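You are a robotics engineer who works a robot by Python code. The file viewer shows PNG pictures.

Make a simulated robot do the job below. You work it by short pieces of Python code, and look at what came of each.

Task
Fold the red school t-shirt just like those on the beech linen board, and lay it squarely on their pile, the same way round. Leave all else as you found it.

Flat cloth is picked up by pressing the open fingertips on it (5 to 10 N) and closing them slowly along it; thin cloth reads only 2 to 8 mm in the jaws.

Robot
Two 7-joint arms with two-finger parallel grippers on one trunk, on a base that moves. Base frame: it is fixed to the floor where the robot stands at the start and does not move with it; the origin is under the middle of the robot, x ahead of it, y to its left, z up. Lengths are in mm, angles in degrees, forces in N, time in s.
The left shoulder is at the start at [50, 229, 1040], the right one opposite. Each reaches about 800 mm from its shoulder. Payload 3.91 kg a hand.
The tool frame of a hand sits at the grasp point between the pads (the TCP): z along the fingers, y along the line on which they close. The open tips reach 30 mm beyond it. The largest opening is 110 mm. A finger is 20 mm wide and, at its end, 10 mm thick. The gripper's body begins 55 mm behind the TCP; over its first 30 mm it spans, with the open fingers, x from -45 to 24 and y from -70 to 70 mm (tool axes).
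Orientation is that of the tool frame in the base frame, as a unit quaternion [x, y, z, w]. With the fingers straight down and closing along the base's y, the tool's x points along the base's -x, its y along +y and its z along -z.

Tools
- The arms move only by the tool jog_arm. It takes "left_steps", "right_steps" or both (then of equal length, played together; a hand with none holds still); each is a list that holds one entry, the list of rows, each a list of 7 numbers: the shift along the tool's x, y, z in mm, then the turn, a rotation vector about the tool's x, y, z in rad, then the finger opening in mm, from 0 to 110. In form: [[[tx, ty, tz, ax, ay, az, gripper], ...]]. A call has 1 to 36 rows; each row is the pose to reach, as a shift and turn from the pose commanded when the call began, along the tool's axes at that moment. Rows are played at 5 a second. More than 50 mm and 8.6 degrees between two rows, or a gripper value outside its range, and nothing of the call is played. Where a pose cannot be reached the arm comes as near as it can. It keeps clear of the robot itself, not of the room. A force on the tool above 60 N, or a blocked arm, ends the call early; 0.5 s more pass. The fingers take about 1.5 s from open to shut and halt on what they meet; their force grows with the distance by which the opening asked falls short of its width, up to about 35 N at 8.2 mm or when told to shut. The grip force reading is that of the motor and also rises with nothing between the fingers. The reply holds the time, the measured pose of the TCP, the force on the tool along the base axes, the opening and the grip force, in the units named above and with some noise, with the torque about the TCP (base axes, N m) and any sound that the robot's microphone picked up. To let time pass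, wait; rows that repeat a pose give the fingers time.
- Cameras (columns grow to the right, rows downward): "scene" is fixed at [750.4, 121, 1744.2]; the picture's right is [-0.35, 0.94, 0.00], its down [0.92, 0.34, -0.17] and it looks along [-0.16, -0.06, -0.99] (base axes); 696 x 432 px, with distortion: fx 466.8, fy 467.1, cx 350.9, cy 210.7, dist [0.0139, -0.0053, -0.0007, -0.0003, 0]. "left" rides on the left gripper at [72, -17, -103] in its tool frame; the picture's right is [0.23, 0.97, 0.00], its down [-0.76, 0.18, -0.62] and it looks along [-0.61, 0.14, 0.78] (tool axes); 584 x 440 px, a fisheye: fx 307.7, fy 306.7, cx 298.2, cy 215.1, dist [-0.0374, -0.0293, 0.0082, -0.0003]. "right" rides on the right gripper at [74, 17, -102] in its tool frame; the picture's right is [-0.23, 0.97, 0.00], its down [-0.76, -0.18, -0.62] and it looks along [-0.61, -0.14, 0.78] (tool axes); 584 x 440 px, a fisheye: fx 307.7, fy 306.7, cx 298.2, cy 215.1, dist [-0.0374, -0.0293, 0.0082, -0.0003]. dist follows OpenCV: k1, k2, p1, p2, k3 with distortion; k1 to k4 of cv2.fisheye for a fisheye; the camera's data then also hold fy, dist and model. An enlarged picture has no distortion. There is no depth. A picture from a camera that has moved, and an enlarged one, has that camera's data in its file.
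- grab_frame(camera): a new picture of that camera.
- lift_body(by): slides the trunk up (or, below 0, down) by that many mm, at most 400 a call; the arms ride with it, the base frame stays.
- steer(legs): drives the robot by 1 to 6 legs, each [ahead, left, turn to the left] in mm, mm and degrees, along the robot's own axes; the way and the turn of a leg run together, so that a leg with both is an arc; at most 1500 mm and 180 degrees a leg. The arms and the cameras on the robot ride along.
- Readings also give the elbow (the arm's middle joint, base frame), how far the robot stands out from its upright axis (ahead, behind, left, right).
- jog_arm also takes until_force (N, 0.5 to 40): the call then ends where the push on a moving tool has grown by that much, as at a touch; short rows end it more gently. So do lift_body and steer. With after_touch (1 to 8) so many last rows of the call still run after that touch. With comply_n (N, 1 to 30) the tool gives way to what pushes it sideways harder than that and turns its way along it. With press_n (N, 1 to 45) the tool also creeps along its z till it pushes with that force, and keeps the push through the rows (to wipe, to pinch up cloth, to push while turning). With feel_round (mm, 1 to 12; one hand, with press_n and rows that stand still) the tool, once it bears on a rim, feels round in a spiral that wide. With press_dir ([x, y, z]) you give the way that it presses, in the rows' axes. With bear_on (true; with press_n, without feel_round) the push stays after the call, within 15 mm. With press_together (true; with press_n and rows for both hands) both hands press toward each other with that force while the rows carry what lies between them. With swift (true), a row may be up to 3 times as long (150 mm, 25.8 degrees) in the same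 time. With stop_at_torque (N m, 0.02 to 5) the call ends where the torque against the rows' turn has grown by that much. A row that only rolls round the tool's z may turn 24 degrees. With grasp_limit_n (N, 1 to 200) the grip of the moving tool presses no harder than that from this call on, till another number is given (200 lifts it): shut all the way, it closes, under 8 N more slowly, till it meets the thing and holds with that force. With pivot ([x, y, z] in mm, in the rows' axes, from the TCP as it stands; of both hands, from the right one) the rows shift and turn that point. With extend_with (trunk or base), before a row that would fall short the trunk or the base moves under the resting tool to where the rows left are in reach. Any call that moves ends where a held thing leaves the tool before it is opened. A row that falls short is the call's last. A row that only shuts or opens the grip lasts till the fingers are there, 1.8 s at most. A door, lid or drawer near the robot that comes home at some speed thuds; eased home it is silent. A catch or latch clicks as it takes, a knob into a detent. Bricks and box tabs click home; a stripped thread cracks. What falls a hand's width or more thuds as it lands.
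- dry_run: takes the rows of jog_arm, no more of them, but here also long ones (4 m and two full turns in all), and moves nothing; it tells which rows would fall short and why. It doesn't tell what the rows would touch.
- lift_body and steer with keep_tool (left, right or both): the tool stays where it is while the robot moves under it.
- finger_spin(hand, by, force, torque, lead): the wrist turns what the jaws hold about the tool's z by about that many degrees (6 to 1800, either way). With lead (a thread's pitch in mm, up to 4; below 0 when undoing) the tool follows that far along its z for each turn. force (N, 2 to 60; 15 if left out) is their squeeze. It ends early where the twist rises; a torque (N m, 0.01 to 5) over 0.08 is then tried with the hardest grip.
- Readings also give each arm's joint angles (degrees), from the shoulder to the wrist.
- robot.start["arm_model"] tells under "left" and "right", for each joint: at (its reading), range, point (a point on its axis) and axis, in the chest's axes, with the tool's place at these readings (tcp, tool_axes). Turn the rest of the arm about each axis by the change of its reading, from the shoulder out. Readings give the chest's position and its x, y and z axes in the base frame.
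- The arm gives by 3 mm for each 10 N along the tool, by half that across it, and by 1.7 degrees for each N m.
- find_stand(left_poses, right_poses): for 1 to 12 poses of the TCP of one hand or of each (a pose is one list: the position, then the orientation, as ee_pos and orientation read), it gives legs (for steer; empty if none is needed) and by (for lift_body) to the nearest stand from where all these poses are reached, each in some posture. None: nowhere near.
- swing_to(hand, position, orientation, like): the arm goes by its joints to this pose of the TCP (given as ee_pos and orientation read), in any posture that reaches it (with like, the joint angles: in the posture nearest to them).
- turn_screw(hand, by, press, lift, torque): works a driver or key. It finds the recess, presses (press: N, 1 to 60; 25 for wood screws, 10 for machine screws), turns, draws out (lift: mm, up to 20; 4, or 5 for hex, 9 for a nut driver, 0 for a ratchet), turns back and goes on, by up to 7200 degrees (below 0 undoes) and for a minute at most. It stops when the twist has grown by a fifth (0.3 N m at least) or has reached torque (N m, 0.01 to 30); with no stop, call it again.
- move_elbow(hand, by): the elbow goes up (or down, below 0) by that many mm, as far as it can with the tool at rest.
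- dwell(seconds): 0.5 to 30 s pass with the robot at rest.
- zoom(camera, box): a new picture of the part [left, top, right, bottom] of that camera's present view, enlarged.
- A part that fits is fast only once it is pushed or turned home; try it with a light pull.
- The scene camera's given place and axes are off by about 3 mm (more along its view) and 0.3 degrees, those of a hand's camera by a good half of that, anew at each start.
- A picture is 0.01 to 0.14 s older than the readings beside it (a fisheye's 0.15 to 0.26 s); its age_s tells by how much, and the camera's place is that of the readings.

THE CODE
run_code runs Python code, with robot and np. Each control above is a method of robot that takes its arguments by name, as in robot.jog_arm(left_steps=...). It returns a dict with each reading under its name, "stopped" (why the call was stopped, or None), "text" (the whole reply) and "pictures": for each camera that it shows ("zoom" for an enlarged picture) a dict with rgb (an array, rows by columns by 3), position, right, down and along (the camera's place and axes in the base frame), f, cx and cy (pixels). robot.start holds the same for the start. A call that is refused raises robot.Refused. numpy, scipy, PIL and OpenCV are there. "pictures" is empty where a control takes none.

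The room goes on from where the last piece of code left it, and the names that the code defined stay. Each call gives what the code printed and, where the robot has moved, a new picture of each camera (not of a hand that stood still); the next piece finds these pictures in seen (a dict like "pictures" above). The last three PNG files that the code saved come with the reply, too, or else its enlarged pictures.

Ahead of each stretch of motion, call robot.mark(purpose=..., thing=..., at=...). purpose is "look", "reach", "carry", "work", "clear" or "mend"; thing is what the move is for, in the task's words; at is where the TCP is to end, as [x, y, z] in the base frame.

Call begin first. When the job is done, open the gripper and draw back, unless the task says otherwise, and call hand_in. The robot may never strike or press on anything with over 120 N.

Request:
begin()

```text
The code runs in /workdir/runs/start0.
t: 0.0
left_ee_pos: [419.1, 237.0, 1058.3]
left_orientation: [-0.003, 1.0, 0.001, -0.002]
left_ft_force: [0.0, 0.0, 0.0]
left_ft_torque: [0.0, 0.0, 0.0]
left_finger_gap: 109.9
left_grip_force: 0.1
left_joint angles: [136.4, 47.4, -112.9, 99.5, -58.2, 98.2, -131.6]
left_elbow: [208.9, 445.1, 1195.9]
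right_ee_pos: [411.3, -78.5, 1045.2]
right_orientation: [0.004, 1.0, 0.002, 0.003]
right_ft_force: [0.0, 0.0, 0.0]
right_ft_torque: [0.0, 0.0, 0.0]
right_finger_gap: 109.9
right_grip_force: 0.1
right_joint angles: [121.5, 27.1, -93.8, 96.5, -61.2, 97.0, -109.3]
right_elbow: [294.1, -351.9, 1188.1]
trunk travel left (down, up): [-260.0, 243.0]
robot x, y, heading: [1.1, -2.5, 0.2]
stands out: [470.0, 300.0, 510.0, 410.0]
chest position: [0.2, 0.0, 1039.7]
chest axes: [[1.0, 0.0, 0.0], [0.0, 1.0, 0.0], [0.0, 0.0, 1.0]]
at 0 s; pictures: scene, right, left
```

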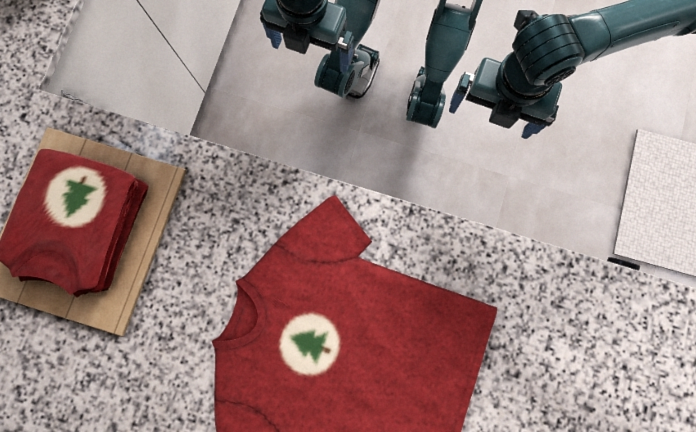

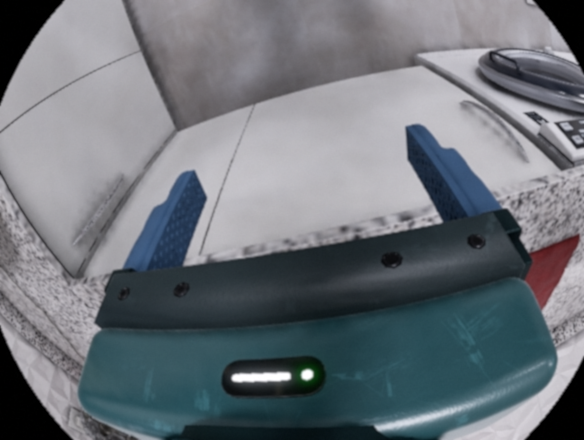

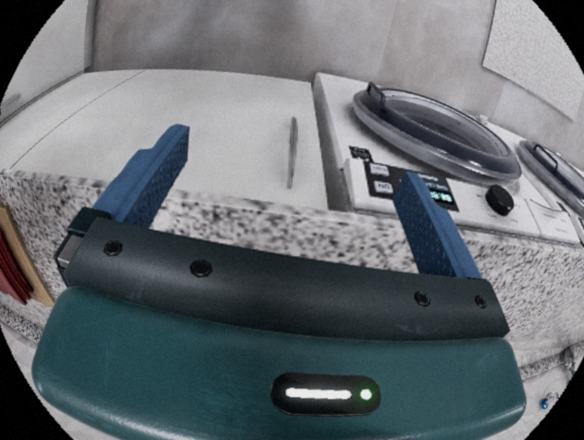

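```python
import numpy as np, cv2
from PIL import Image
print(robot.start.keys())
p=robot.start['pictures']['scene']
print({k:v for k,v in p.items() if k!='rgb'})
print(robot.start['arm_model'])
r=robot.zoom(camera='scene',box=[0,110,230,350])
z1=r['pictures']['zoom']; print({k:v for k,v in z1.items() if k!='rgb'}, z1['rgb'].shape)
r=robot.zoom(camera='scene',box=[180,170,530,432])
z2=r['pictures']['zoom']; print({k:v for k,v in z2.items() if k!='rgb'}, z2['rgb'].shape)
```

```text
dict_keys(['stopped', 'text', 't', 'left_ee_pos', 'left_orientation', 'left_ft_force', 'left_ft_torque', 'left_finger_gap', 'left_grip_force', 'left_joint angles', 'left_elbow', 'right_ee_pos', 'right_orientation', 'right_ft_force', 'right_ft_torque', 'right_finger_gap', 'right_grip_force', 'right_joint angles', 'right_elbow', 'trunk travel left (down, up)', 'robot x, y, heading', 'stands out', 'chest position', 'chest axes', 'pictures', 'arm_model'])
{'position': array([ 750.4,  121. , 1744.2]), 'right': array([-0.3496,  0.9369,  0.    ]), 'down': array([ 0.9239,  0.3448, -0.166 ]), 'along': array([-0.1555, -0.058 , -0.9861]), 'f': 466.8, 'cx': 350.9, 'cy': 210.7, 'fy': 467.1, 'dist': array([ 0.0139, -0.0053, -0.0007, -0.0003,  0.    ]), 'model': 'radial', 'age_s': 0.106}
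{'left': {'at': [136.44, 47.45, -112.93, 99.55, -58.22, 98.15, -131.56], 'range': [[-66.0, 170.0], [-23.0, 147.0], [-147.0, 147.0], [2.0, 144.0], [-164.0, 164.0], [-115.0, 115.0], [-172.0, 172.0]], 'point': [[50.0, 164.6, 0.0], [50.0, 229.0, 0.0], [93.3, 297.5, 45.6], [209.5, 444.9, 156.4], [284.7, 386.7, 180.1], [419.8, 236.5, 208.4], [419.6, 236.5, 153.4]], 'axis': [[0.0, -1.0, 0.0], [-0.7246, 0.0, 0.6892], [-0.4661, -0.7367, -0.49], [0.4695, 0.2635, -0.8427], [-0.6622, 0.7364, -0.1387], [0.7437, 0.6685, -0.0016], [0.0033, -0.0012, 1.0]], 'slides': [False, False, False, False, False, False, False], 'tcp': [419.2, 236.7, 18.4], 'tool_axes': [[-1.0, -0.0068, 0.0033], [-0.0068, 1.0, 0.0013], [-0.0033, 0.0012, -1.0]]}, 'right': {'at': [121.49, 27.09, -93.83, 96.46, -61.17, 97.0, -109.28], 'range': [[-66.0, 170.0], [-23.0, 147.0], [-147.0, 147.0], [2.0, 144.0], [-164.0, 164.0], [-115.0, 115.0], [-172.0, 172.0]], 'point': [[50.0, -164.6, 0.0], [50.0, -229.0, 0.0], [120.6, -271.3, 43.2], [293.8, -352.4, 147.8], [341.9, -269.8, 169.6], [410.1, -79.3, 195.5], [410.4, -79.1, 140.5]], 'axis': [[0.0, -1.0, 0.0], [0.5223, 0.0, -0.8527], [0.7592, -0.4554, 0.465], [-0.4952, 0.0595, 0.8667], [0.3343, 0.9339, 0.1269], [-0.9413, 0.3375, -0.0045], [0.006, 0.0031, -1.0]], 'slides': [False, False, False, False, False, False, False], 'tcp': [411.3, -78.7, 5.5], 'tool_axes': [[-1.0, 0.0077, -0.0059], [0.0077, 1.0, 0.0032], [0.006, 0.0031, -1.0]]}}
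{'position': array([ 750.4,  121. , 1744.2]), 'right': array([-0.3496,  0.9369,  0.    ]), 'down': array([ 0.9239,  0.3448, -0.166 ]), 'along': array([-0.1555, -0.058 , -0.9861]), 'f': 846.6, 'cx': 644.7, 'cy': 182.0, 'age_s': 0.106} (434, 696, 3)
{'position': array([ 750.4,  121. , 1744.2]), 'right': array([-0.3496,  0.9369,  0.    ]), 'down': array([ 0.9239,  0.3448, -0.166 ]), 'along': array([-0.1555, -0.058 , -0.9861]), 'f': 775.3, 'cx': 341.0, 'cy': 67.5, 'age_s': 0.106} (434, 696, 3)
at 0 s; pictures: 002_zoom.png, 003_zoom.png
```

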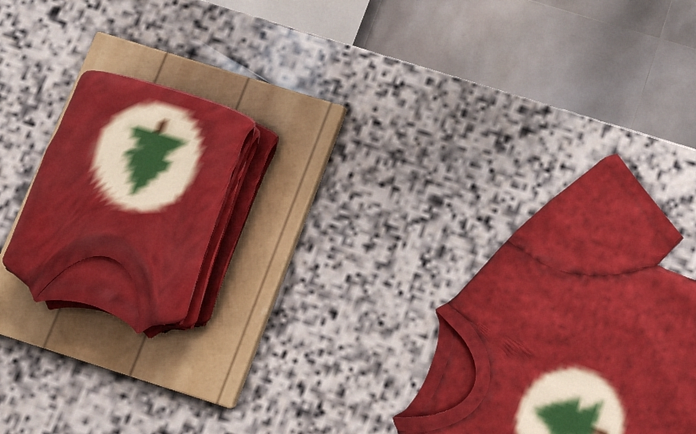

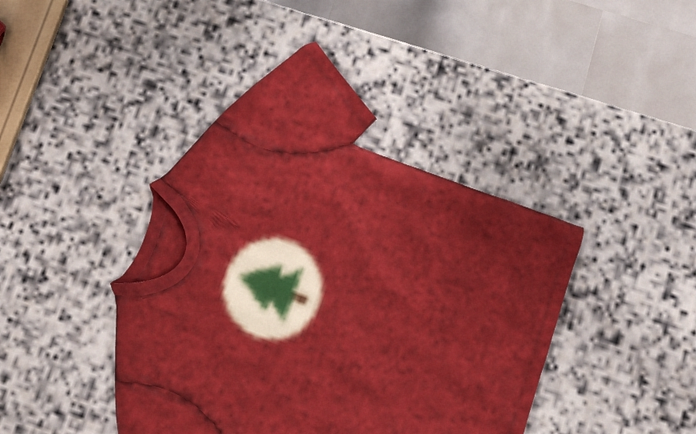

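```python
r=robot.zoom(camera='scene',box=[0,135,160,305])
z3=r['pictures']['zoom']
r=robot.zoom(camera='scene',box=[60,160,170,305])
z4=r['pictures']['zoom']
r=robot.zoom(camera='scene',box=[0,235,120,310])
z5=r['pictures']['zoom']
```

```text
at 0 s; pictures: 004_zoom.png, 005_zoom.png, 006_zoom.png
```

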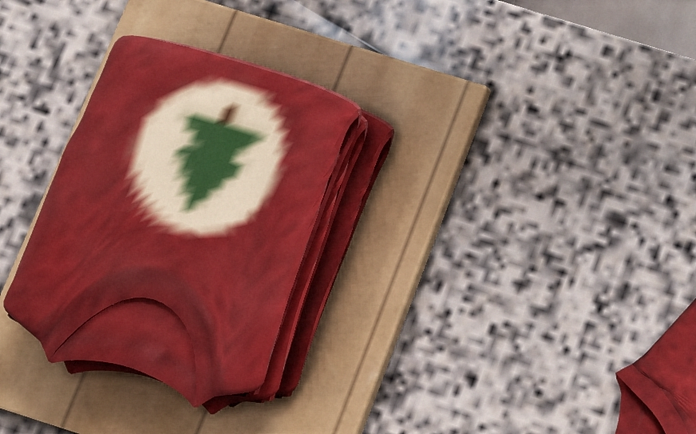

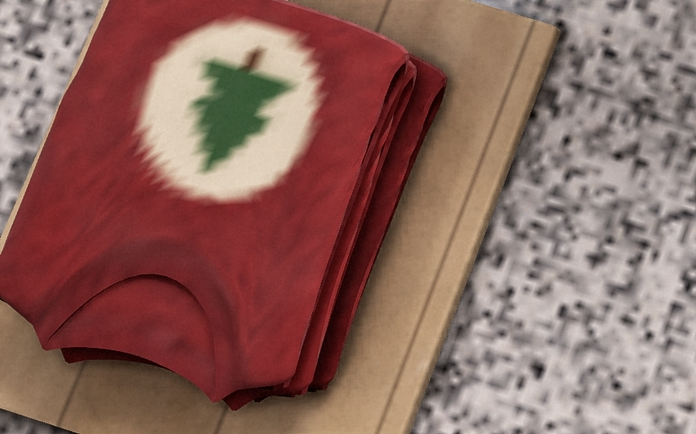

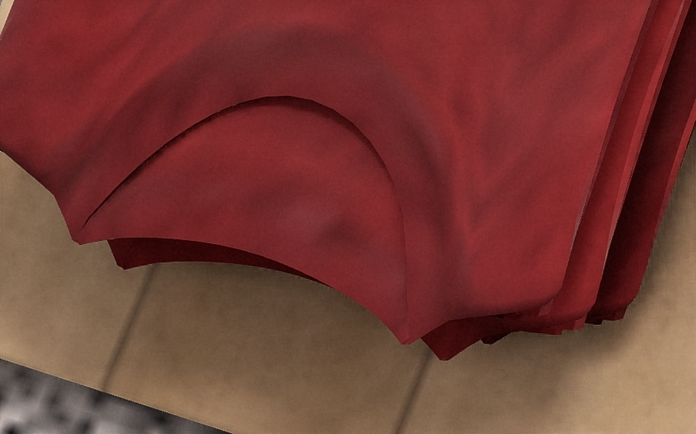

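```python
def ray(p,u,v):
    f=p['f']; fy=p.get('fy',f); m=p.get('model',None)
    K=np.array([[f,0,p['cx']],[0,fy,p['cy']],[0,0,1.]])
    pt=np.array([[[u,v]]],float)
    if m=='radial':
        x,y=cv2.undistortPoints(pt,K,np.array(p['dist']))[0,0]
    elif m is not None:
        xd=(u-p['cx'])/f; yd=(v-p['cy'])/fy; td=np.hypot(xd,yd); k=p['dist']; th=td
        for _ in range(30):
            th-= (th*(1+k[0]*th**2+k[1]*th**4+k[2]*th**6+k[3]*th**8)-td)/(1+3*k[0]*th**2+5*k[1]*th**4+7*k[2]*th**6+9*k[3]*th**8)
        s=np.sin(th)/max(td,1e-9)
        d=xd*s*np.array(p['right'])+yd*s*np.array(p['down'])+np.cos(th)*np.array(p['along'])
        return np.array(p['position'],float),d/np.linalg.norm(d)
    else:
        x=(u-p['cx'])/f; y=(v-p['cy'])/fy
    d=x*np.array(p['right'])+y*np.array(p['down'])+np.array(p['along'])
    return np.array(p['position'],float),d/np.linalg.norm(d)
def onz(p,u,v,z):
    o,d=ray(p,u,v); return o+d*(z-o[2])/d[2]
def proj(p,P):
    P=np.atleast_2d(np.array(P,float))-np.array(p['position'])
    X=P@np.array(p['right']);Y=P@np.array(p['down']);Z=P@np.array(p['along'])
    f=p['f']; fy=p.get('fy',f); m=p.get('model',None)
    if m=='radial':
        x=X/Z;y=Y/Z;k=p['dist'];r2=x*x+y*y;s=1+k[0]*r2+k[1]*r2*r2+k[4]*r2**3
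        xd=x*s+2*k[2]*x*y+k[3]*(r2+2*x*x); yd=y*s+k[2]*(r2+2*y*y)+2*k[3]*x*y
    elif m is not None:
        r=np.hypot(X,Y); th=np.arctan2(r,Z);k=p['dist']
        td=th*(1+k[0]*th**2+k[1]*th**4+k[2]*th**6+k[3]*th**8)
        xd=td*X/np.maximum(r,1e-9); yd=td*Y/np.maximum(r,1e-9)
    else:
        xd=X/Z;yd=Y/Z
    return np.stack([xd*f+p['cx'],yd*fy+p['cy']],-1)
def tri(*rays):
    A=np.zeros((3,3));b=np.zeros(3)
    for o,d in rays:
        M=np.eye(3)-np.outer(d,d);A+=M;b+=M@o
    P=np.linalg.solve(A,b)
    return P,[float(np.linalg.norm(np.cross(P-o,d))) for o,d in rays]
S0=robot.start['pictures']
for k in ['left','right']:
    print({a:b for a,b in S0[k].items() if a!='rgb'})
    Image.fromarray(S0[k]['rgb']).resize((1168,880),Image.LANCZOS).save(f'{k}0.png')
Image.fromarray(S0['scene']['rgb']).resize((1392,864),Image.LANCZOS).save('scene0.png')
for z in [800,850,900,950]:
    print(z,[onz(S0['scene'],u,v,z).round(0) for u,v in [(192,135),(400,198),(607,259)]])
    print('  L',[onz(S0['left'],u,v,z).round(0) for u,v in [(10,171),(200,192),(320,208),(380,220)]])
    print('  R',[onz(S0['right'],u,v,z).round(0) for u,v in [(80,279),(200,255),(320,232),(420,213)]])
```

```text
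{'position': array([ 347. ,  219.4, 1161.5]), 'right': array([-2.334e-01,  9.724e-01,  4.000e-04]), 'down': array([0.7623, 0.1828, 0.6208]), 'along': array([ 0.6037,  0.1452, -0.784 ]), 'f': 307.7, 'cx': 298.2, 'cy': 215.1, 'fy': 306.7, 'dist': array([-0.0374, -0.0293,  0.0082, -0.0003]), 'model': 'fisheye', 'age_s': 0.196}
{'position': array([ 337.4,  -61.5, 1147.6]), 'right': array([0.2352, 0.972 , 0.0031]), 'down': array([ 0.7562, -0.185 ,  0.6276]), 'along': array([ 0.6106, -0.1452, -0.7785]), 'f': 307.7, 'cx': 298.2, 'cy': 215.1, 'fy': 306.7, 'dist': array([-0.0374, -0.0293,  0.0082, -0.0003]), 'model': 'fisheye', 'age_s': 0.22}
800 [array([ 567., -304.,  800.]), array([541., 151., 800.]), array([514., 582., 800.])]
  L [array([ 651., -331.,  800.]), array([617., 136., 800.]), array([605., 314., 800.]), array([605., 413., 800.])]
  R [array([ 677., -677.,  800.]), array([ 655., -310.,  800.]), array([ 650., -102.,  800.]), array([650.,  56., 800.])]
850 [array([ 577., -282.,  850.]), array([552., 149., 850.]), array([526., 558., 850.])]
  L [array([ 609., -255.,  850.]), array([579., 147., 850.]), array([569., 301., 850.]), array([569., 386., 850.])]
  R [array([ 628., -589.,  850.]), array([ 610., -274.,  850.]), array([605., -96., 850.]), array([605.,  40., 850.])]
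900 [array([ 587., -259.,  900.]), array([563., 148., 900.]), array([539., 533., 900.])]
  L [array([ 567., -179.,  900.]), array([542., 159., 900.]), array([534., 288., 900.]), array([534., 359., 900.])]
  R [array([ 579., -500.,  900.]), array([ 564., -238.,  900.]), array([560., -90., 900.]), array([560.,  23., 900.])]
950 [array([ 596., -237.,  950.]), array([575., 146., 950.]), array([551., 509., 950.])]
  L [array([ 525., -103.,  950.]), array([505., 170., 950.]), array([498., 275., 950.]), array([498., 333., 950.])]
  R [array([ 531., -411.,  950.]), array([ 518., -202.,  950.]), array([515., -84., 950.]), array([515.,   6., 950.])]
at 0 s; pictures: left0.png, right0.png, scene0.png
```

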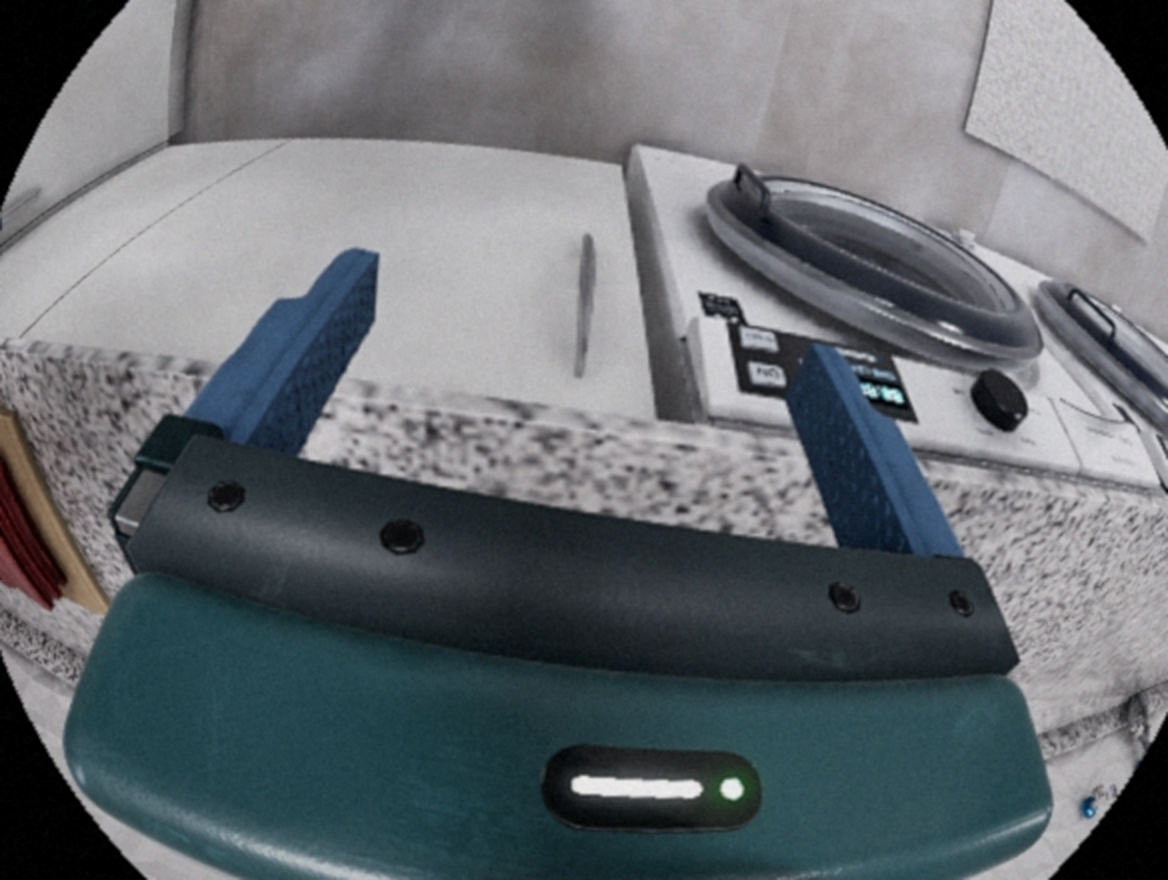

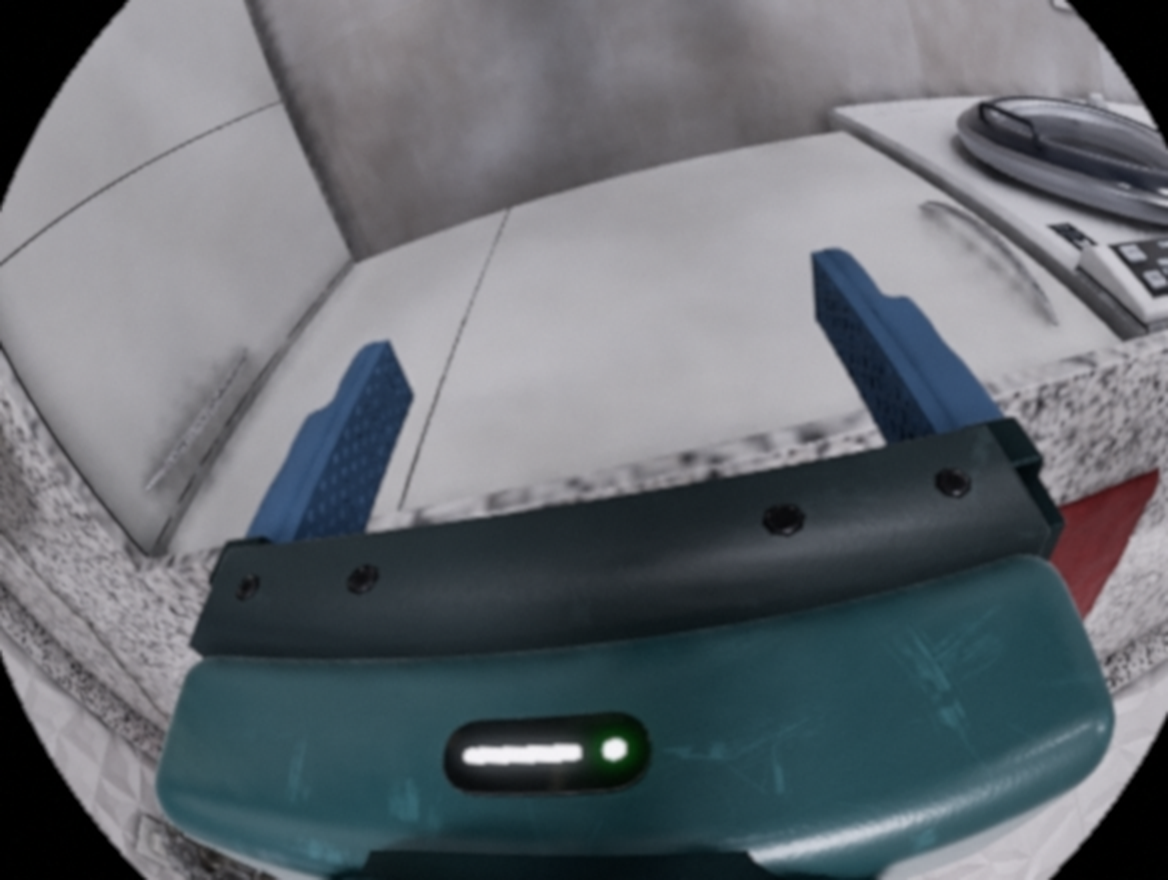

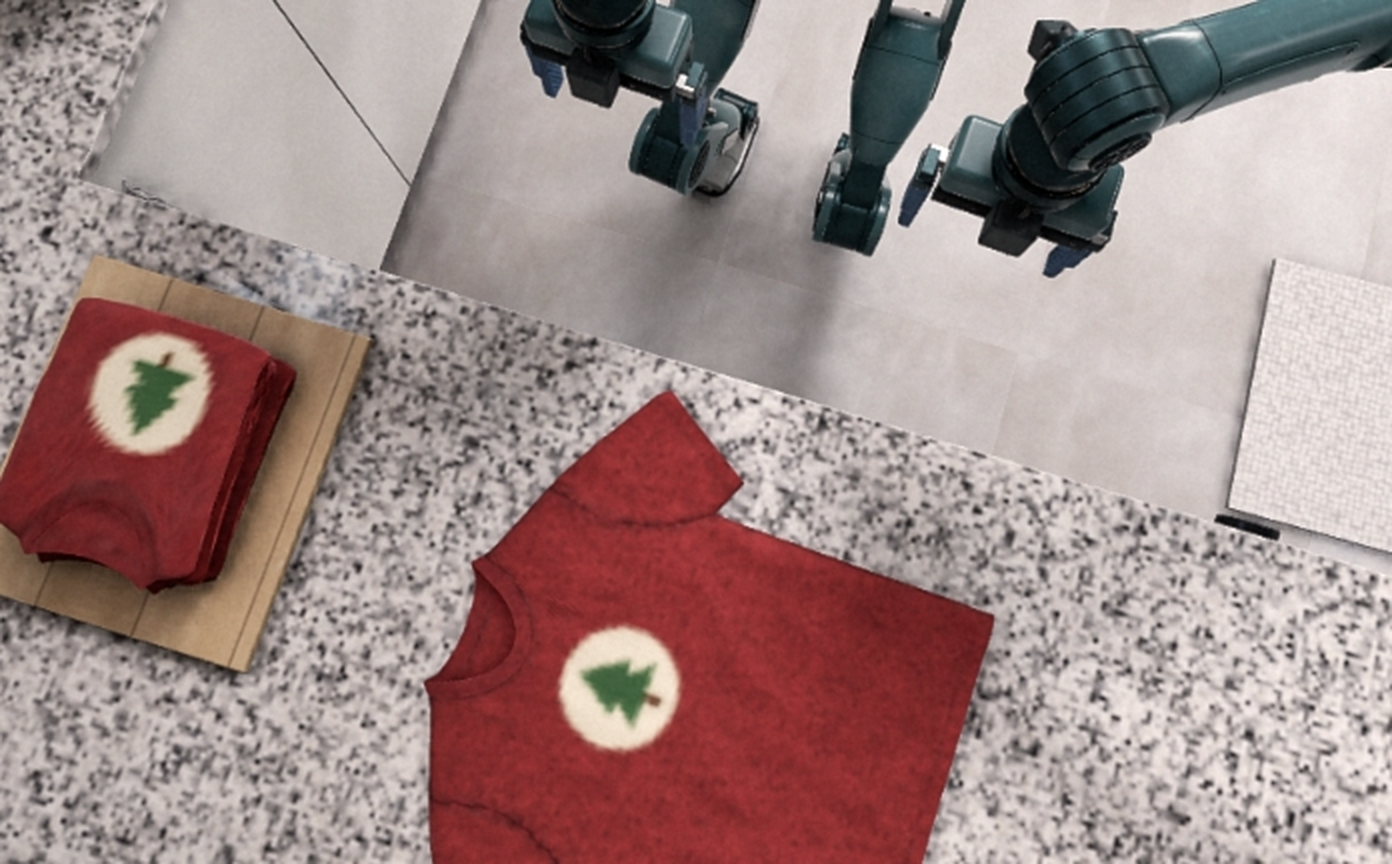

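```python
print(tri(ray(S0['scene'],496.5,308),ray(S0['right'],579,235)))
print(tri(ray(S0['scene'],185,168),ray(S0['left'],6,205)))
print(tri(ray(S0['scene'],123,335),ray(S0['left'],52,306)))
def topview(p,z,x0=480,x1=1250,y0=-700,y1=550,s=1.0,grid=True):
    # image: up = +x (away), left = +y  (as robot sees)
    xs=np.arange(x1,x0,-1/s); ys=np.arange(y1,y0,-1/s)
    X,Y=np.meshgrid(xs,ys,indexing='ij')
    P=np.stack([X.ravel(),Y.ravel(),np.full(X.size,z)],-1)
    uv=proj(p,P).astype(np.float32)
    im=cv2.remap(np.ascontiguousarray(p['rgb']),uv[:,0].reshape(X.shape),uv[:,1].reshape(X.shape),cv2.INTER_CUBIC)
    if grid:
        ov=im.copy()
        for x in range(int(np.ceil(x0/50)*50),int(x1),50):
            r=int(round((x1-x)*s)); cv2.line(ov,(0,r),(im.shape[1],r),(0,255,255) if x%100==0 else (0,150,255),1)
        for y in range(int(np.ceil(y0/50)*50),int(y1),50):
            c=int(round((y1-y)*s)); cv2.line(ov,(c,0),(c,im.shape[0]),(0,255,255) if y%100==0 else (0,150,255),1)
        im=cv2.addWeighted(ov,0.4,im,0.6,0)
        for x in range(int(np.ceil(x0/100)*100),int(x1),100):
            cv2.putText(im,str(x),(2,int((x1-x)*s)-2),cv2.FONT_HERSHEY_SIMPLEX,0.5,(255,255,0),2)
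        for y in range(int(np.ceil(y0/100)*100),int(y1),100):
            cv2.putText(im,str(y),(int((y1-y)*s)+2,14),cv2.FONT_HERSHEY_SIMPLEX,0.5,(255,255,0),2)
    return im
Image.fromarray(topview(S0['scene'],880)).save('top.png')
```

```text
(array([692.61031479, 371.21057229, 902.12652869]), [2.5067407335000063, 2.5067407334998566])
(array([ 650.94938952, -245.95881969,  894.40364293]), [2.5714124372914826, 2.5714124372915226])
(array([ 959.56276187, -232.72085787,  898.93894369]), [8.107796837042942, 8.107796837043065])
at 0 s; pictures: top.png
```

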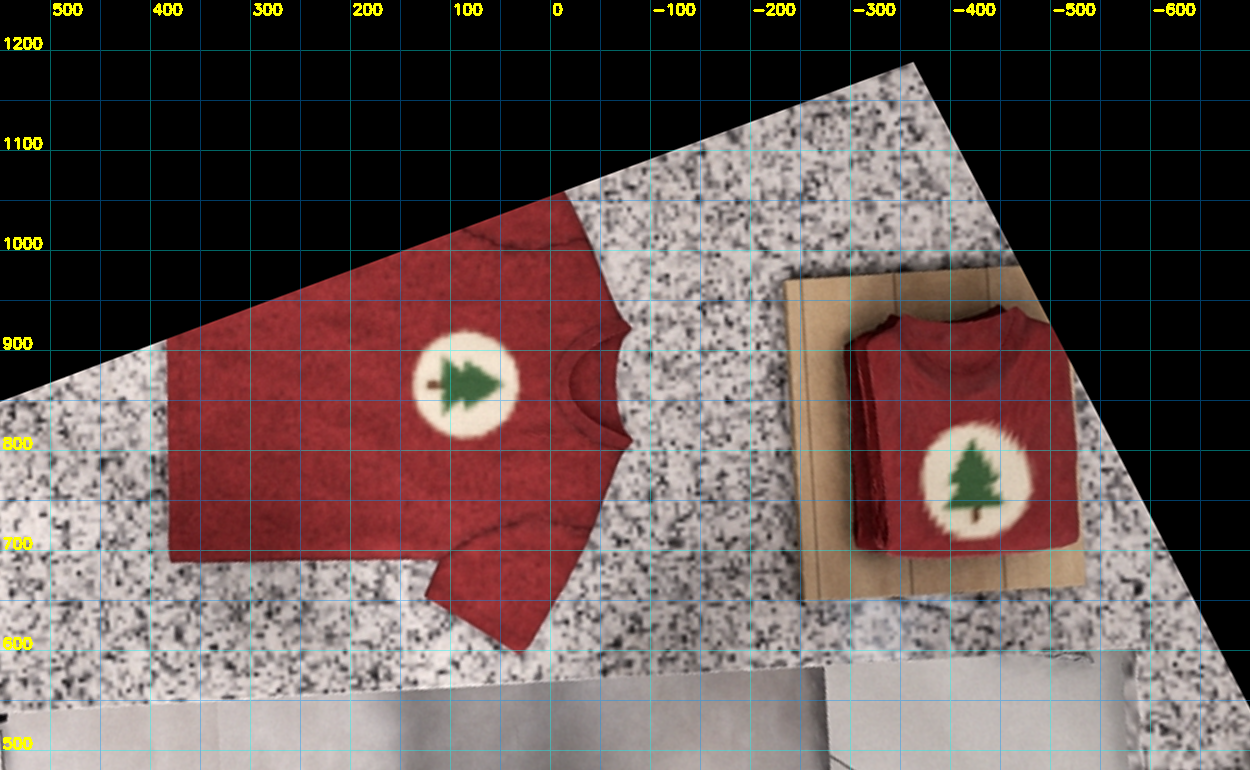

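```python
sc=S0['scene']
for n,(u,v),z in [('wheelR front',(325,92),100),('wheelL front',(424,126),100),('wheelR',(325,92),200),('wheelL',(424,126),200),('cab floor',(192,135),0),('cab floor2',(240,0),0)]:
    print(n,onz(sc,u,v,z).round(0))
# cabinet foot line from hand cams
print('cab foot L',[onz(S0['left'],u,v,0).round(0) for u,v in [(86,72),(150,69),(250,75),(310,81),(318,72),(420,92)]])
print('cab foot R',[onz(S0['right'],u,v,0).round(0) for u,v in [(178,130),(255,104),(350,78),(415,66),(417,54)]])
r=robot.zoom(camera='scene',box=[240,0,580,150])
print(robot.find_stand(left_poses=[[770,365,910,0.7071,0.7071,0,0]],right_poses=[[770,-35,910,-0.7071,0.7071,0,0]])['text'])
print(robot.find_stand(left_poses=[[880,365,910,0.7071,0.7071,0,0]],right_poses=[[880,-35,910,-0.7071,0.7071,0,0]])['text'])
print(robot.find_stand(left_poses=[[963,365,910,0.7071,0.7071,0,0]],right_poses=[[963,-35,910,-0.7071,0.7071,0,0]])['text'])
r=robot.zoom(camera='left',box=[0,180,100,330])
r=robot.zoom(camera='left',box=[480,220,584,440])
```

```text
wheelR front [ 105. -223.  100.]
wheelL front [101. 166. 100.]
wheelR [ 144. -202.  200.]
wheelL [141. 163. 200.]
cab floor [ 412. -664.    0.]
cab floor2 [-183. -710.    0.]
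cab foot L [array([ 665., -682.,    0.]), array([ 646., -324.,    0.]), array([624.,  99.,   0.]), array([599., 326.,   0.]), array([556., 346.,  -0.]), array([508., 764.,   0.])]
cab foot R [array([ 668., -659.,    0.]), array([ 658., -308.,    0.]), array([637.,  71.,   0.]), array([623., 338.,   0.]), array([573., 353.,   0.])]
legs: [[225.0, 150.0, 0.0]]
by: 0.0
legs: None
by: None
legs: None
by: None
at 0 s; pictures: scene, 007_zoom.png, 011_zoom.png, 012_zoom.png
```

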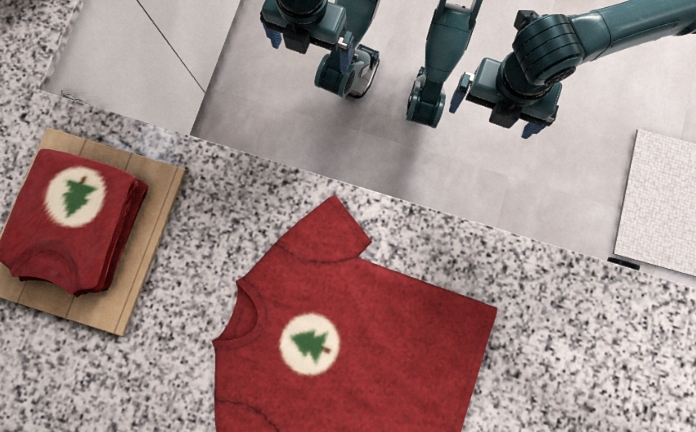

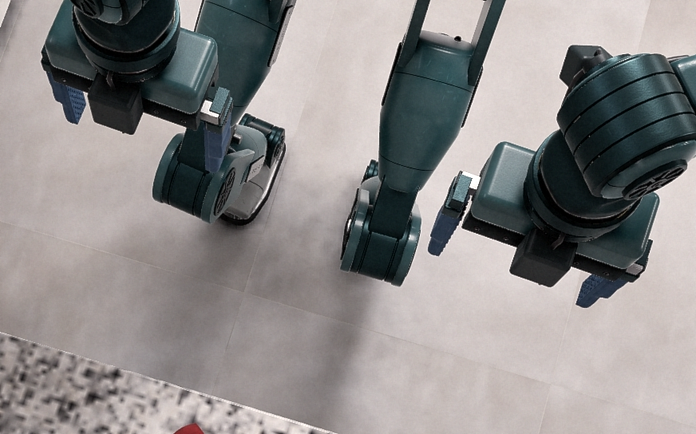

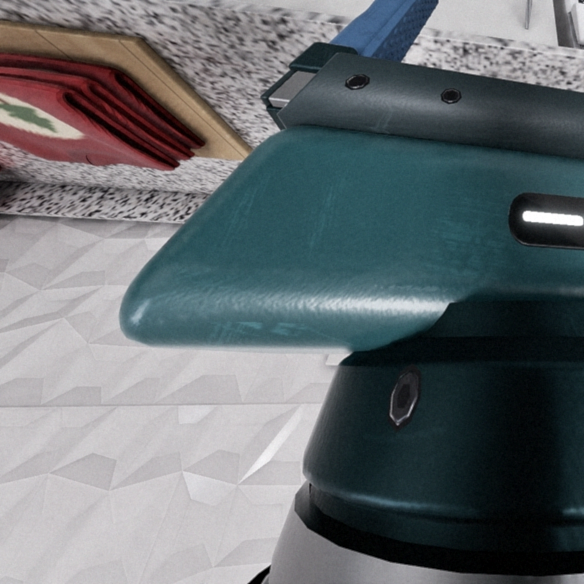

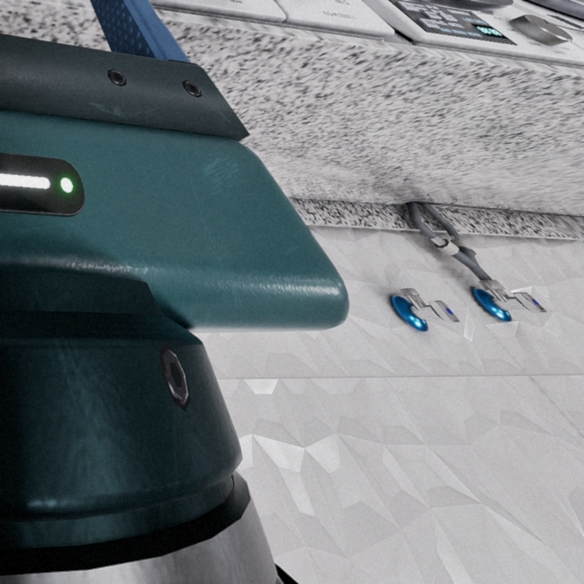

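```python
r=robot.zoom(camera='left',box=[0,215,60,320]); zl=r['pictures']['zoom']
print({k:v for k,v in zl.items() if k!='rgb'})
r=robot.zoom(camera='left',box=[0,200,45,270]); zl2=r['pictures']['zoom']
r=robot.zoom(camera='right',box=[0,250,110,400]); zr=r['pictures']['zoom']
```

```text
{'position': array([ 347. ,  219.4, 1161.5]), 'right': array([-2.334e-01,  9.724e-01,  4.000e-04]), 'down': array([0.7623, 0.1828, 0.6208]), 'along': array([ 0.6037,  0.1452, -0.784 ]), 'f': 663.7, 'cx': 1269.1, 'cy': 68.0, 'age_s': 0.196}
at 0 s; pictures: 014_zoom.png, 015_zoom.png, 016_zoom.png
```

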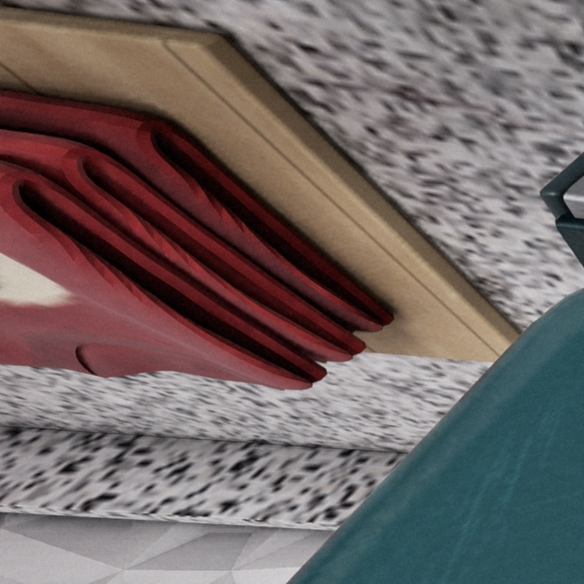

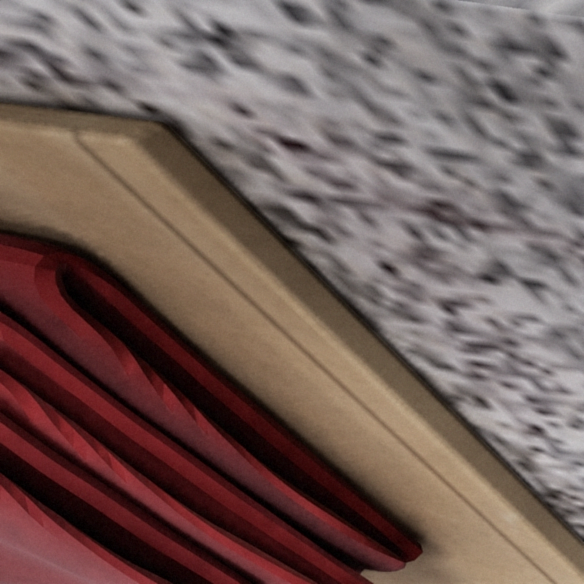

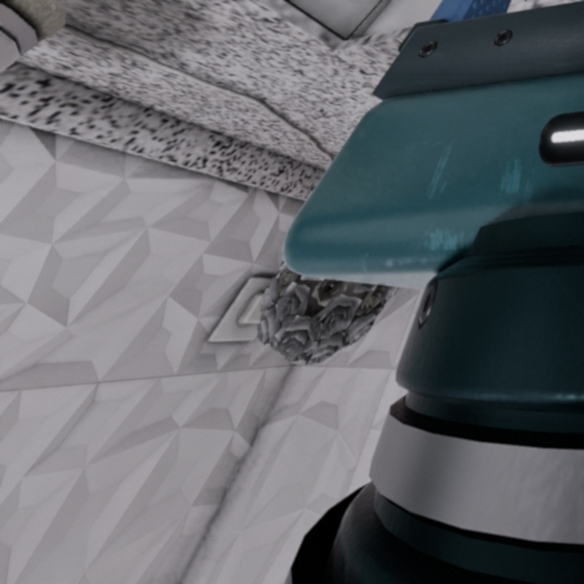

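```python
for n,a,b in [('top fold corner',(361,112),(8,180)),('top shoulder',(262,390),(308,388)),('bottom fold',(393,125),(143,122)),('board',(486,87),(212,40)),('neck front',(135,298),(78,352))]:
    P,e=tri(ray(z3,*a),ray(zl,*b)); print(n,P.round(0),np.round(e,1))
for z in [935,950,960]:
    print(z,[onz(z3,u,v,z).round(0)[:2] for u,v in [(361,112),(262,390),(118,38),(4,305),(50,361),(198,406),(130,160),(287,155)]])
print('wall',[onz(zl,u,v,880).round(0) for u,v in [(20,428),(200,440),(380,450)]])
Image.fromarray(topview(z1,950,x0=600,x1=1000,y0=-600,y1=-200,s=2)).save('pile_top.png')
Image.fromarray(topview(z2,882,x0=550,x1=1100,y0=-150,y1=450,s=2)).save('shirt_top.png')
```

```text
top fold corner [ 705. -293.  954.] [1.8 1.8]
top shoulder [ 895. -274.  958.] [0.8 0.8]
bottom fold [ 704. -287.  914.] [3.2 3.2]
board [ 654. -244.  897.] [2.9 2.9]
neck front [ 871. -375.  960.] [2.3 2.3]
935 [array([ 703., -304.]), array([ 899., -286.]), array([ 714., -486.]), array([ 909., -474.]), array([ 931., -427.]), array([ 924., -321.]), array([ 789., -439.]), array([ 748., -339.])]
950 [array([ 704., -296.]), array([ 896., -278.]), array([ 715., -475.]), array([ 906., -463.]), array([ 928., -417.]), array([ 920., -313.]), array([ 789., -429.]), array([ 748., -331.])]
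960 [array([ 704., -291.]), array([ 895., -273.]), array([ 715., -467.]), array([ 904., -455.]), array([ 926., -410.]), array([ 918., -308.]), array([ 788., -422.]), array([ 748., -325.])]
wall [array([1262., -777.,  880.]), array([1254., -631.,  880.]), array([1240., -474.,  880.])]
at 0 s; pictures: pile_top.png, shirt_top.png
```

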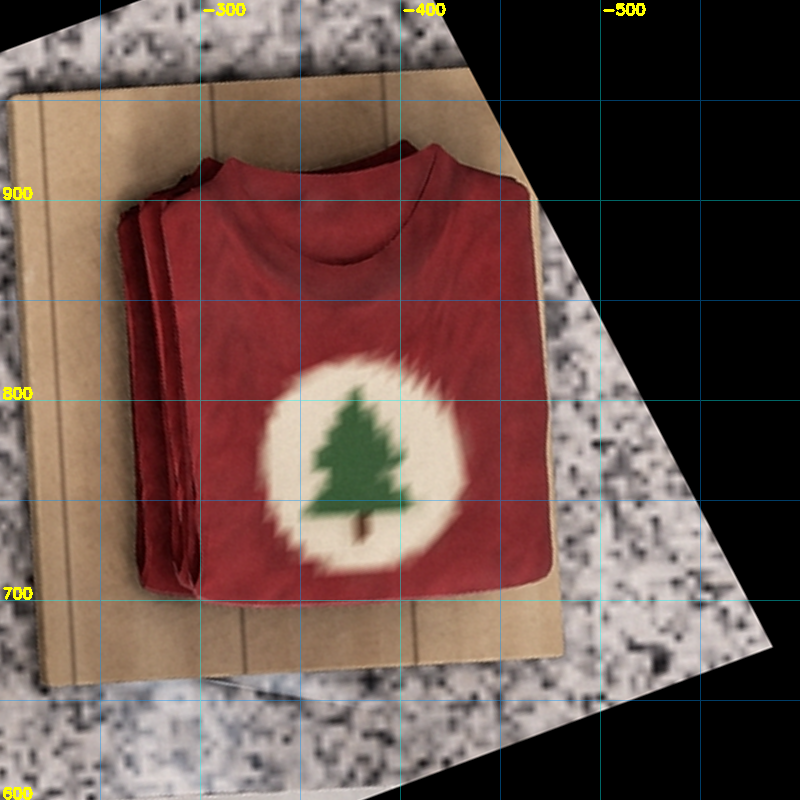

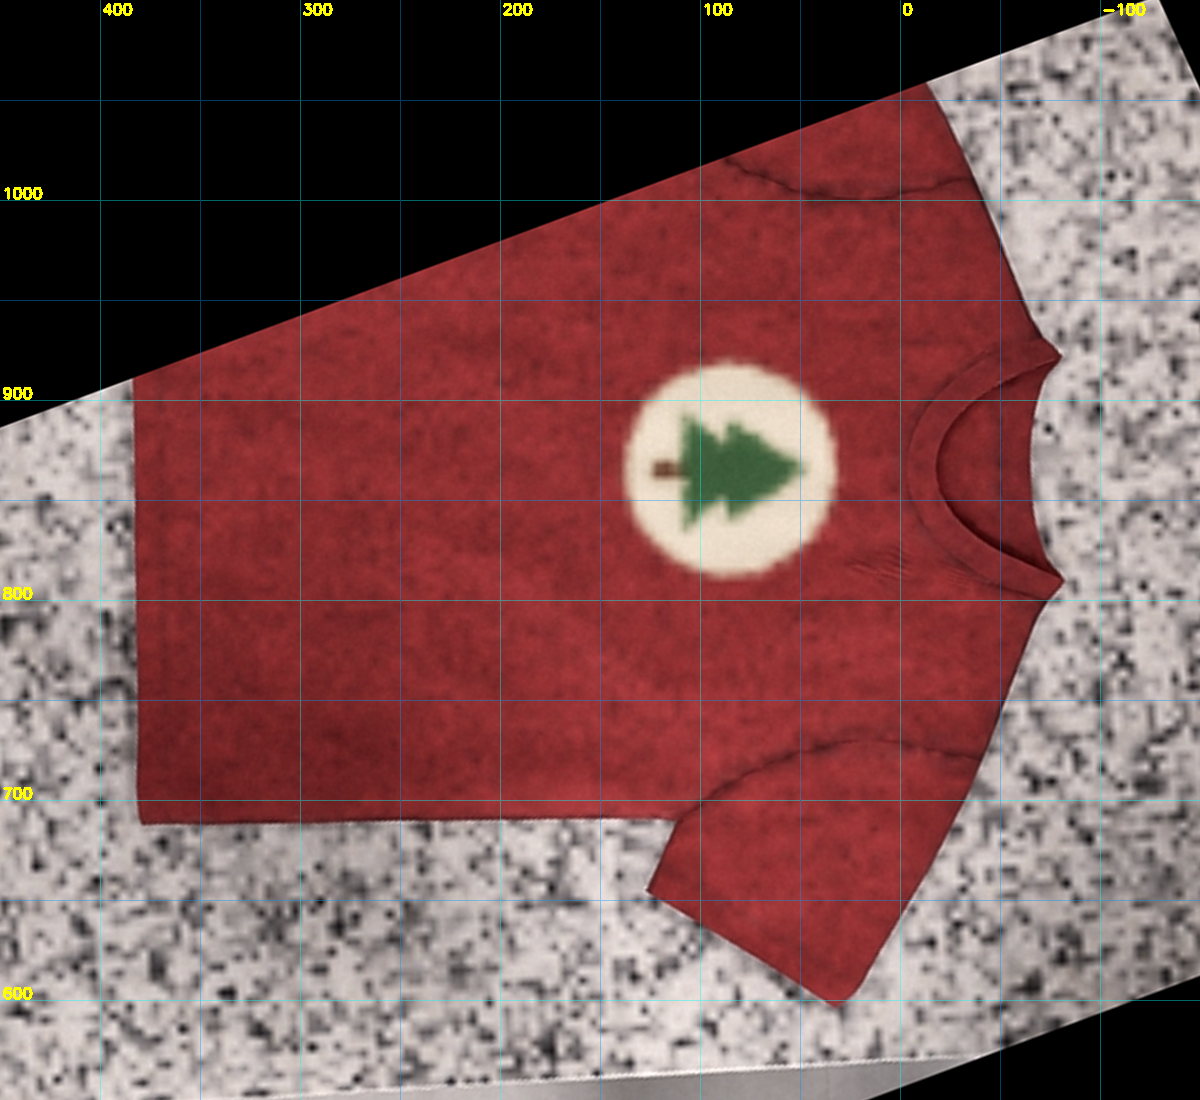

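```python
from scipy.spatial.transform import Rotation as Rot, Slerp
from scipy.optimize import least_squares
AM=robot.start['arm_model']
def fk(h,q,full=False):
    m=AM[h]; R=np.eye(3); t=np.zeros(3); pts=[]
    for i in range(7):
        a=np.array(m['axis'][i]);a=a/np.linalg.norm(a);p=np.array(m['point'][i])
        pts.append(R@p+t)
        Ri=Rot.from_rotvec(a*np.radians(q[i]-m['at'][i])).as_matrix()
        t=t+R@(p-Ri@p); R=R@Ri
    P=R@np.array(m['tcp'])+t; Rt=R@np.array(m['tool_axes']).T
    return (P,Rt,pts) if full else (P,Rt)
def ik(h,P,R,chest,q0=None,yaw=0):
    m=AM[h]; rg=np.array(m['range']); q0=np.array(m['at'] if q0 is None else q0,float)
    Rc=Rot.from_euler('z',yaw,degrees=True).as_matrix()
    Pl=Rc.T@(np.array(P)-np.array(chest)); Rl=Rc.T@R
    q0=np.clip(q0,rg[:,0]+2.1,rg[:,1]-2.1)
    def f(q):
        p,r=fk(h,q)
        return np.r_[p-Pl,300*Rot.from_matrix(r@Rl.T).as_rotvec(),0.01*(q-q0)]
    s=least_squares(f,q0,bounds=(rg[:,0]+2,rg[:,1]-2))
    return s.x,np.linalg.norm(s.fun[:3]),np.degrees(np.linalg.norm(s.fun[3:6])/300)
def ori(xdir_deg,lean=(0,0)):
    # fingers down, tool x toward heading xdir_deg; lean = (toward +x, toward +y) of the hand's body, degrees
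    a=np.radians(xdir_deg); x=np.array([np.cos(a),np.sin(a),0]); z=np.array([0,0,-1.]); R=np.stack([x,np.cross(z,x),z],1)
    return Rot.from_rotvec(np.radians([-lean[1],lean[0],0])).as_matrix()@R
def tcp_of(tip,R): return np.array(tip,float)-30*R[:,2]
def check(chest,seq,h,q=None,yaw=0):
    for n,tip,R in seq:
        q,e,ea=ik(h,tcp_of(tip,R),R,chest,q,yaw)
        el=fk(h,q,True)[2][3]
        print(h[0],n.ljust(10),q.round(0),round(e,1),round(ea,1),'elbow',(el+chest).round(0))
    return q
for chest in [np.array([290,160,1190.]),np.array([310,160,1230.])]:
  print(chest)
  for h,y,xd in [('left',365,-90),('right',-38,90)]:
    seq=[('pre',(773,y,960),ori(xd)),('pinch',(773,y,880),ori(xd)),('top',(860,y,1060),ori(xd)),('lay',(680,y,900),ori(xd,(-30,0))),
         ('pinch2',(846,y,880),ori(xd)),('top2',(670,y,1050),ori(xd)),('lay2',(826,y,900),ori(xd,(25,0)))]
    check(chest,seq,h)
```

```text
[ 290.  160. 1190.]
l pre        [ 118.   36. -131.   97.  -69.   65.  -42.] 0.0 0.0 elbow [ 576.  559. 1299.]
l pinch      [ 108.   33. -134.   95.  -75.   56.  -40.] 0.0 0.0 elbow [ 597.  548. 1261.]
l top        [ 117.   26. -123.   68.  -60.   82.  -57.] 0.0 0.0 elbow [ 599.  511. 1311.]
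l lay        [  95.   58. -121.  139. -141.   70.    4.] 0.0 0.0 elbow [ 520.  642. 1195.]
l pinch2     [ 84.  33. -97.  73. -92.  79. -50.] 0.0 0.0 elbow [ 610.  541. 1160.]
l top2       [103.  54. -89. 120. -78.  96. -24.] 0.0 0.0 elbow [ 532.  629. 1234.]
l lay2       [ 83.  17. -95.  40. -79. 103. -67.] 0.0 0.0 elbow [ 639.  462. 1151.]
r pre        [ 106.   41. -114.   97.  -79.   76.  -38.] 0.0 0.0 elbow [ 580. -257. 1250.]
r pinch      [  98.   39. -117.   95.  -85.   67.  -37.] 0.0 0.0 elbow [ 592. -249. 1214.]
r top        [ 109.   29. -107.   68.  -72.   89.  -54.] 0.0 0.0 elbow [ 607. -201. 1277.]
r lay        [  86.   58. -110.  139. -141.   75.    1.] 0.0 0.0 elbow [ 517. -323. 1169.]
r pinch2     [ 80.  32. -90.  73. -96.  82. -49.] 0.0 0.0 elbow [ 609. -218. 1143.]
r top2       [ 97.  53. -82. 120. -80. 100. -22.] 0.0 0.0 elbow [ 541. -304. 1216.]
r lay2       [ 81.  17. -90.  40. -83. 105. -66.] 0.0 0.0 elbow [ 639. -139. 1143.]
[ 310.  160. 1230.]
l pre        [ 113.   38. -130.  102.  -76.   62.  -36.] 0.0 0.0 elbow [ 598.  569. 1315.]
l pinch      [ 103.   35. -133.   97.  -82.   54.  -34.] 0.0 0.0 elbow [ 619.  555. 1275.]
l top        [ 114.   31. -121.   77.  -65.   78.  -52.] 0.0 0.0 elbow [ 616.  532. 1333.]
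l lay        [  85.   57. -122.  139. -152.   71.    8.] 0.0 0.0 elbow [ 540.  641. 1205.]
l pinch2     [ 79.  35. -96.  77. -96.  76. -47.] 0.0 0.0 elbow [ 621.  549. 1175.]
l top2       [ 96.  57. -88. 126. -84.  94. -21.] 0.0 0.0 elbow [ 545.  638. 1249.]
l lay2       [ 78.  21. -93.  47. -82.  99. -63.] 0.0 0.0 elbow [ 650.  481. 1167.]
r pre        [ 101.   43. -114.  101.  -85.   73.  -34.] 0.0 0.0 elbow [ 598. -266. 1268.]
r pinch      [  92.   40. -117.   97.  -91.   64.  -33.] 0.0 0.0 elbow [ 610. -254. 1231.]
r top        [ 106.   33. -106.   77.  -75.   86.  -49.] 0.0 0.0 elbow [ 622. -221. 1298.]
r lay        [  77.   58. -112.  138. -152.   74.    5.] 0.0 0.0 elbow [ 534. -322. 1182.]
r pinch2     [  75.   34.  -89.   76. -101.   79.  -47.] 0.0 0.0 elbow [ 619. -226. 1159.]
r top2       [ 90.  55. -81. 126. -85.  97. -19.] 0.0 0.0 elbow [ 553. -312. 1232.]
r lay2       [ 76.  20. -88.  47. -86. 101. -62.] 0.0 0.0 elbow [ 649. -157. 1159.]
at 0 s; pictures: none, as the robot has not moved
```

```python
robot.mark(purpose="reach",thing="red school t-shirt",at=[773,365,960])
r=robot.lift_body(by=150); print(r['stopped'],r['stands out'])
r=robot.steer(legs=[[275,162,0]]); print(r['text'])
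last=r
```

```text
None [470.0, 300.0, 510.0, 410.0]
t: 4.8
left_ee_pos: [693.6, 398.8, 1208.0]
left_orientation: [-0.003, 1.0, 0.001, -0.002]
left_ft_force: [0.1, 0.0, -0.1]
left_ft_torque: [0.0, 0.02, -0.01]
left_finger_gap: 109.9
left_grip_force: 0.0
left_joint angles: [136.5, 47.4, -113.0, 99.5, -58.2, 98.1, -131.6]
left_elbow: [484.0, 607.1, 1346.2]
right_ee_pos: [685.6, 83.2, 1195.1]
right_orientation: [0.004, 1.0, 0.002, 0.003]
right_ft_force: [0.0, -0.1, -0.1]
right_ft_torque: [0.01, 0.01, 0.0]
right_finger_gap: 109.9
right_grip_force: 0.0
right_joint angles: [121.3, 27.1, -93.7, 96.5, -61.3, 97.1, -109.2]
right_elbow: [568.1, -191.0, 1337.0]
trunk travel left (down, up): [-410.0, 93.0]
robot x, y, heading: [275.6, 163.1, 0.0]
stands out: [470.0, 300.0, 510.0, 410.0]
chest position: [274.4, 162.1, 1189.9]
chest axes: [[1.0, 0.0001, -0.0003], [-0.0001, 1.0, -0.0001], [0.0003, 0.0001, 1.0]]
at 5 s; pictures: scene, right, left
```

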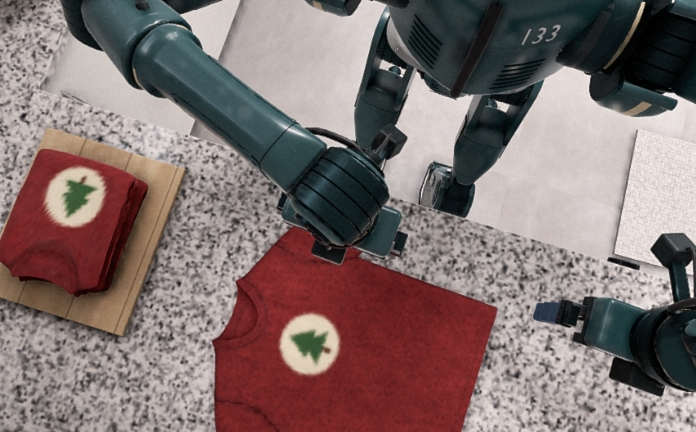

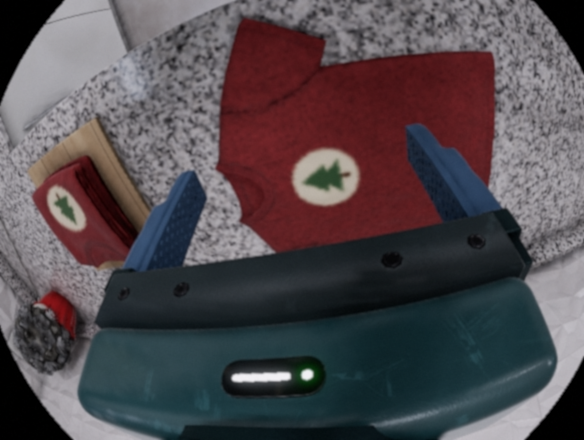

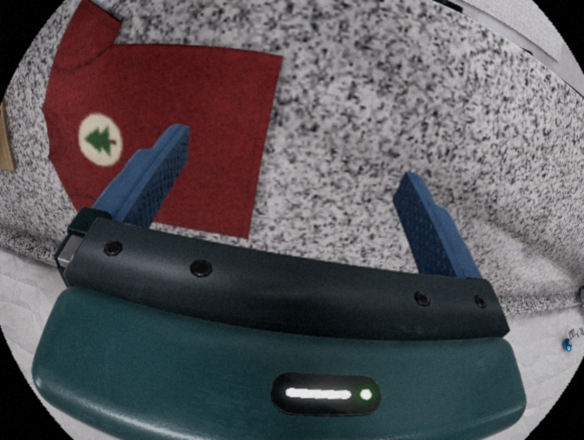

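```python
S1=dict(seen)
L,Rr=S1['left'],S1['right']
pts={'hem near':[(sc,496.5,308),(L,283,56),(Rr,493,52)],
 'armpit':[(sc,359.5,257.5),(L,115,44),(Rr,321,68)],
 'sleeve low':[(sc,371,241.5),(L,124,22),(Rr,325,40)],
 'sleeve top':[(sc,335,195),(Rr,243,18)],
 'collar near':[(sc,236,281),(L,42,107),(Rr,217,168)],
 'collar far':[(sc,213,341),(L,49,157),(Rr,241,221)],
 'print':[(sc,309.5,344.5),(L,100,139),(Rr,325.5,177)]}
for k,v in pts.items():
    P,e=tri(*[ray(*a) for a in v]); print(k,P.round(1),np.round(e,1))
print('far hem',onz(L,248,238,882))
a=topview(L,882,x0=550,x1=1150,y0=-150,y1=450,s=1.2); b=topview(Rr,882,x0=550,x1=1150,y0=-150,y1=450,s=1.2)
Image.fromarray(np.hstack([a,b])).save('tv.png')
r=robot.zoom(camera='right',box=[20,110,160,280]); zr=r['pictures']['zoom']
Image.fromarray(zr['rgb']).save('zr.png')
```

```text
hem near [689.3 375.8 896.7] [1.5 4.8 3.8]
armpit [692.3 114.  890.8] [2.  3.  4.4]
sleeve low [656.1 125.5 888.3] [0.3 2.9 2.6]
sleeve top [601.3  34.5 906.5] [0.2 0.2]
collar near [808.7 -79.2 885.8] [0.9 2.9 2.4]
collar far [921.5 -77.1 885.4] [0.6 1.6 2. ]
print [864.7  84.5 890. ] [2.1 3.2 2.1]
far hem [1028.64444114  380.58564323  882.        ]
at 5 s; pictures: tv.png, zr.png
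```

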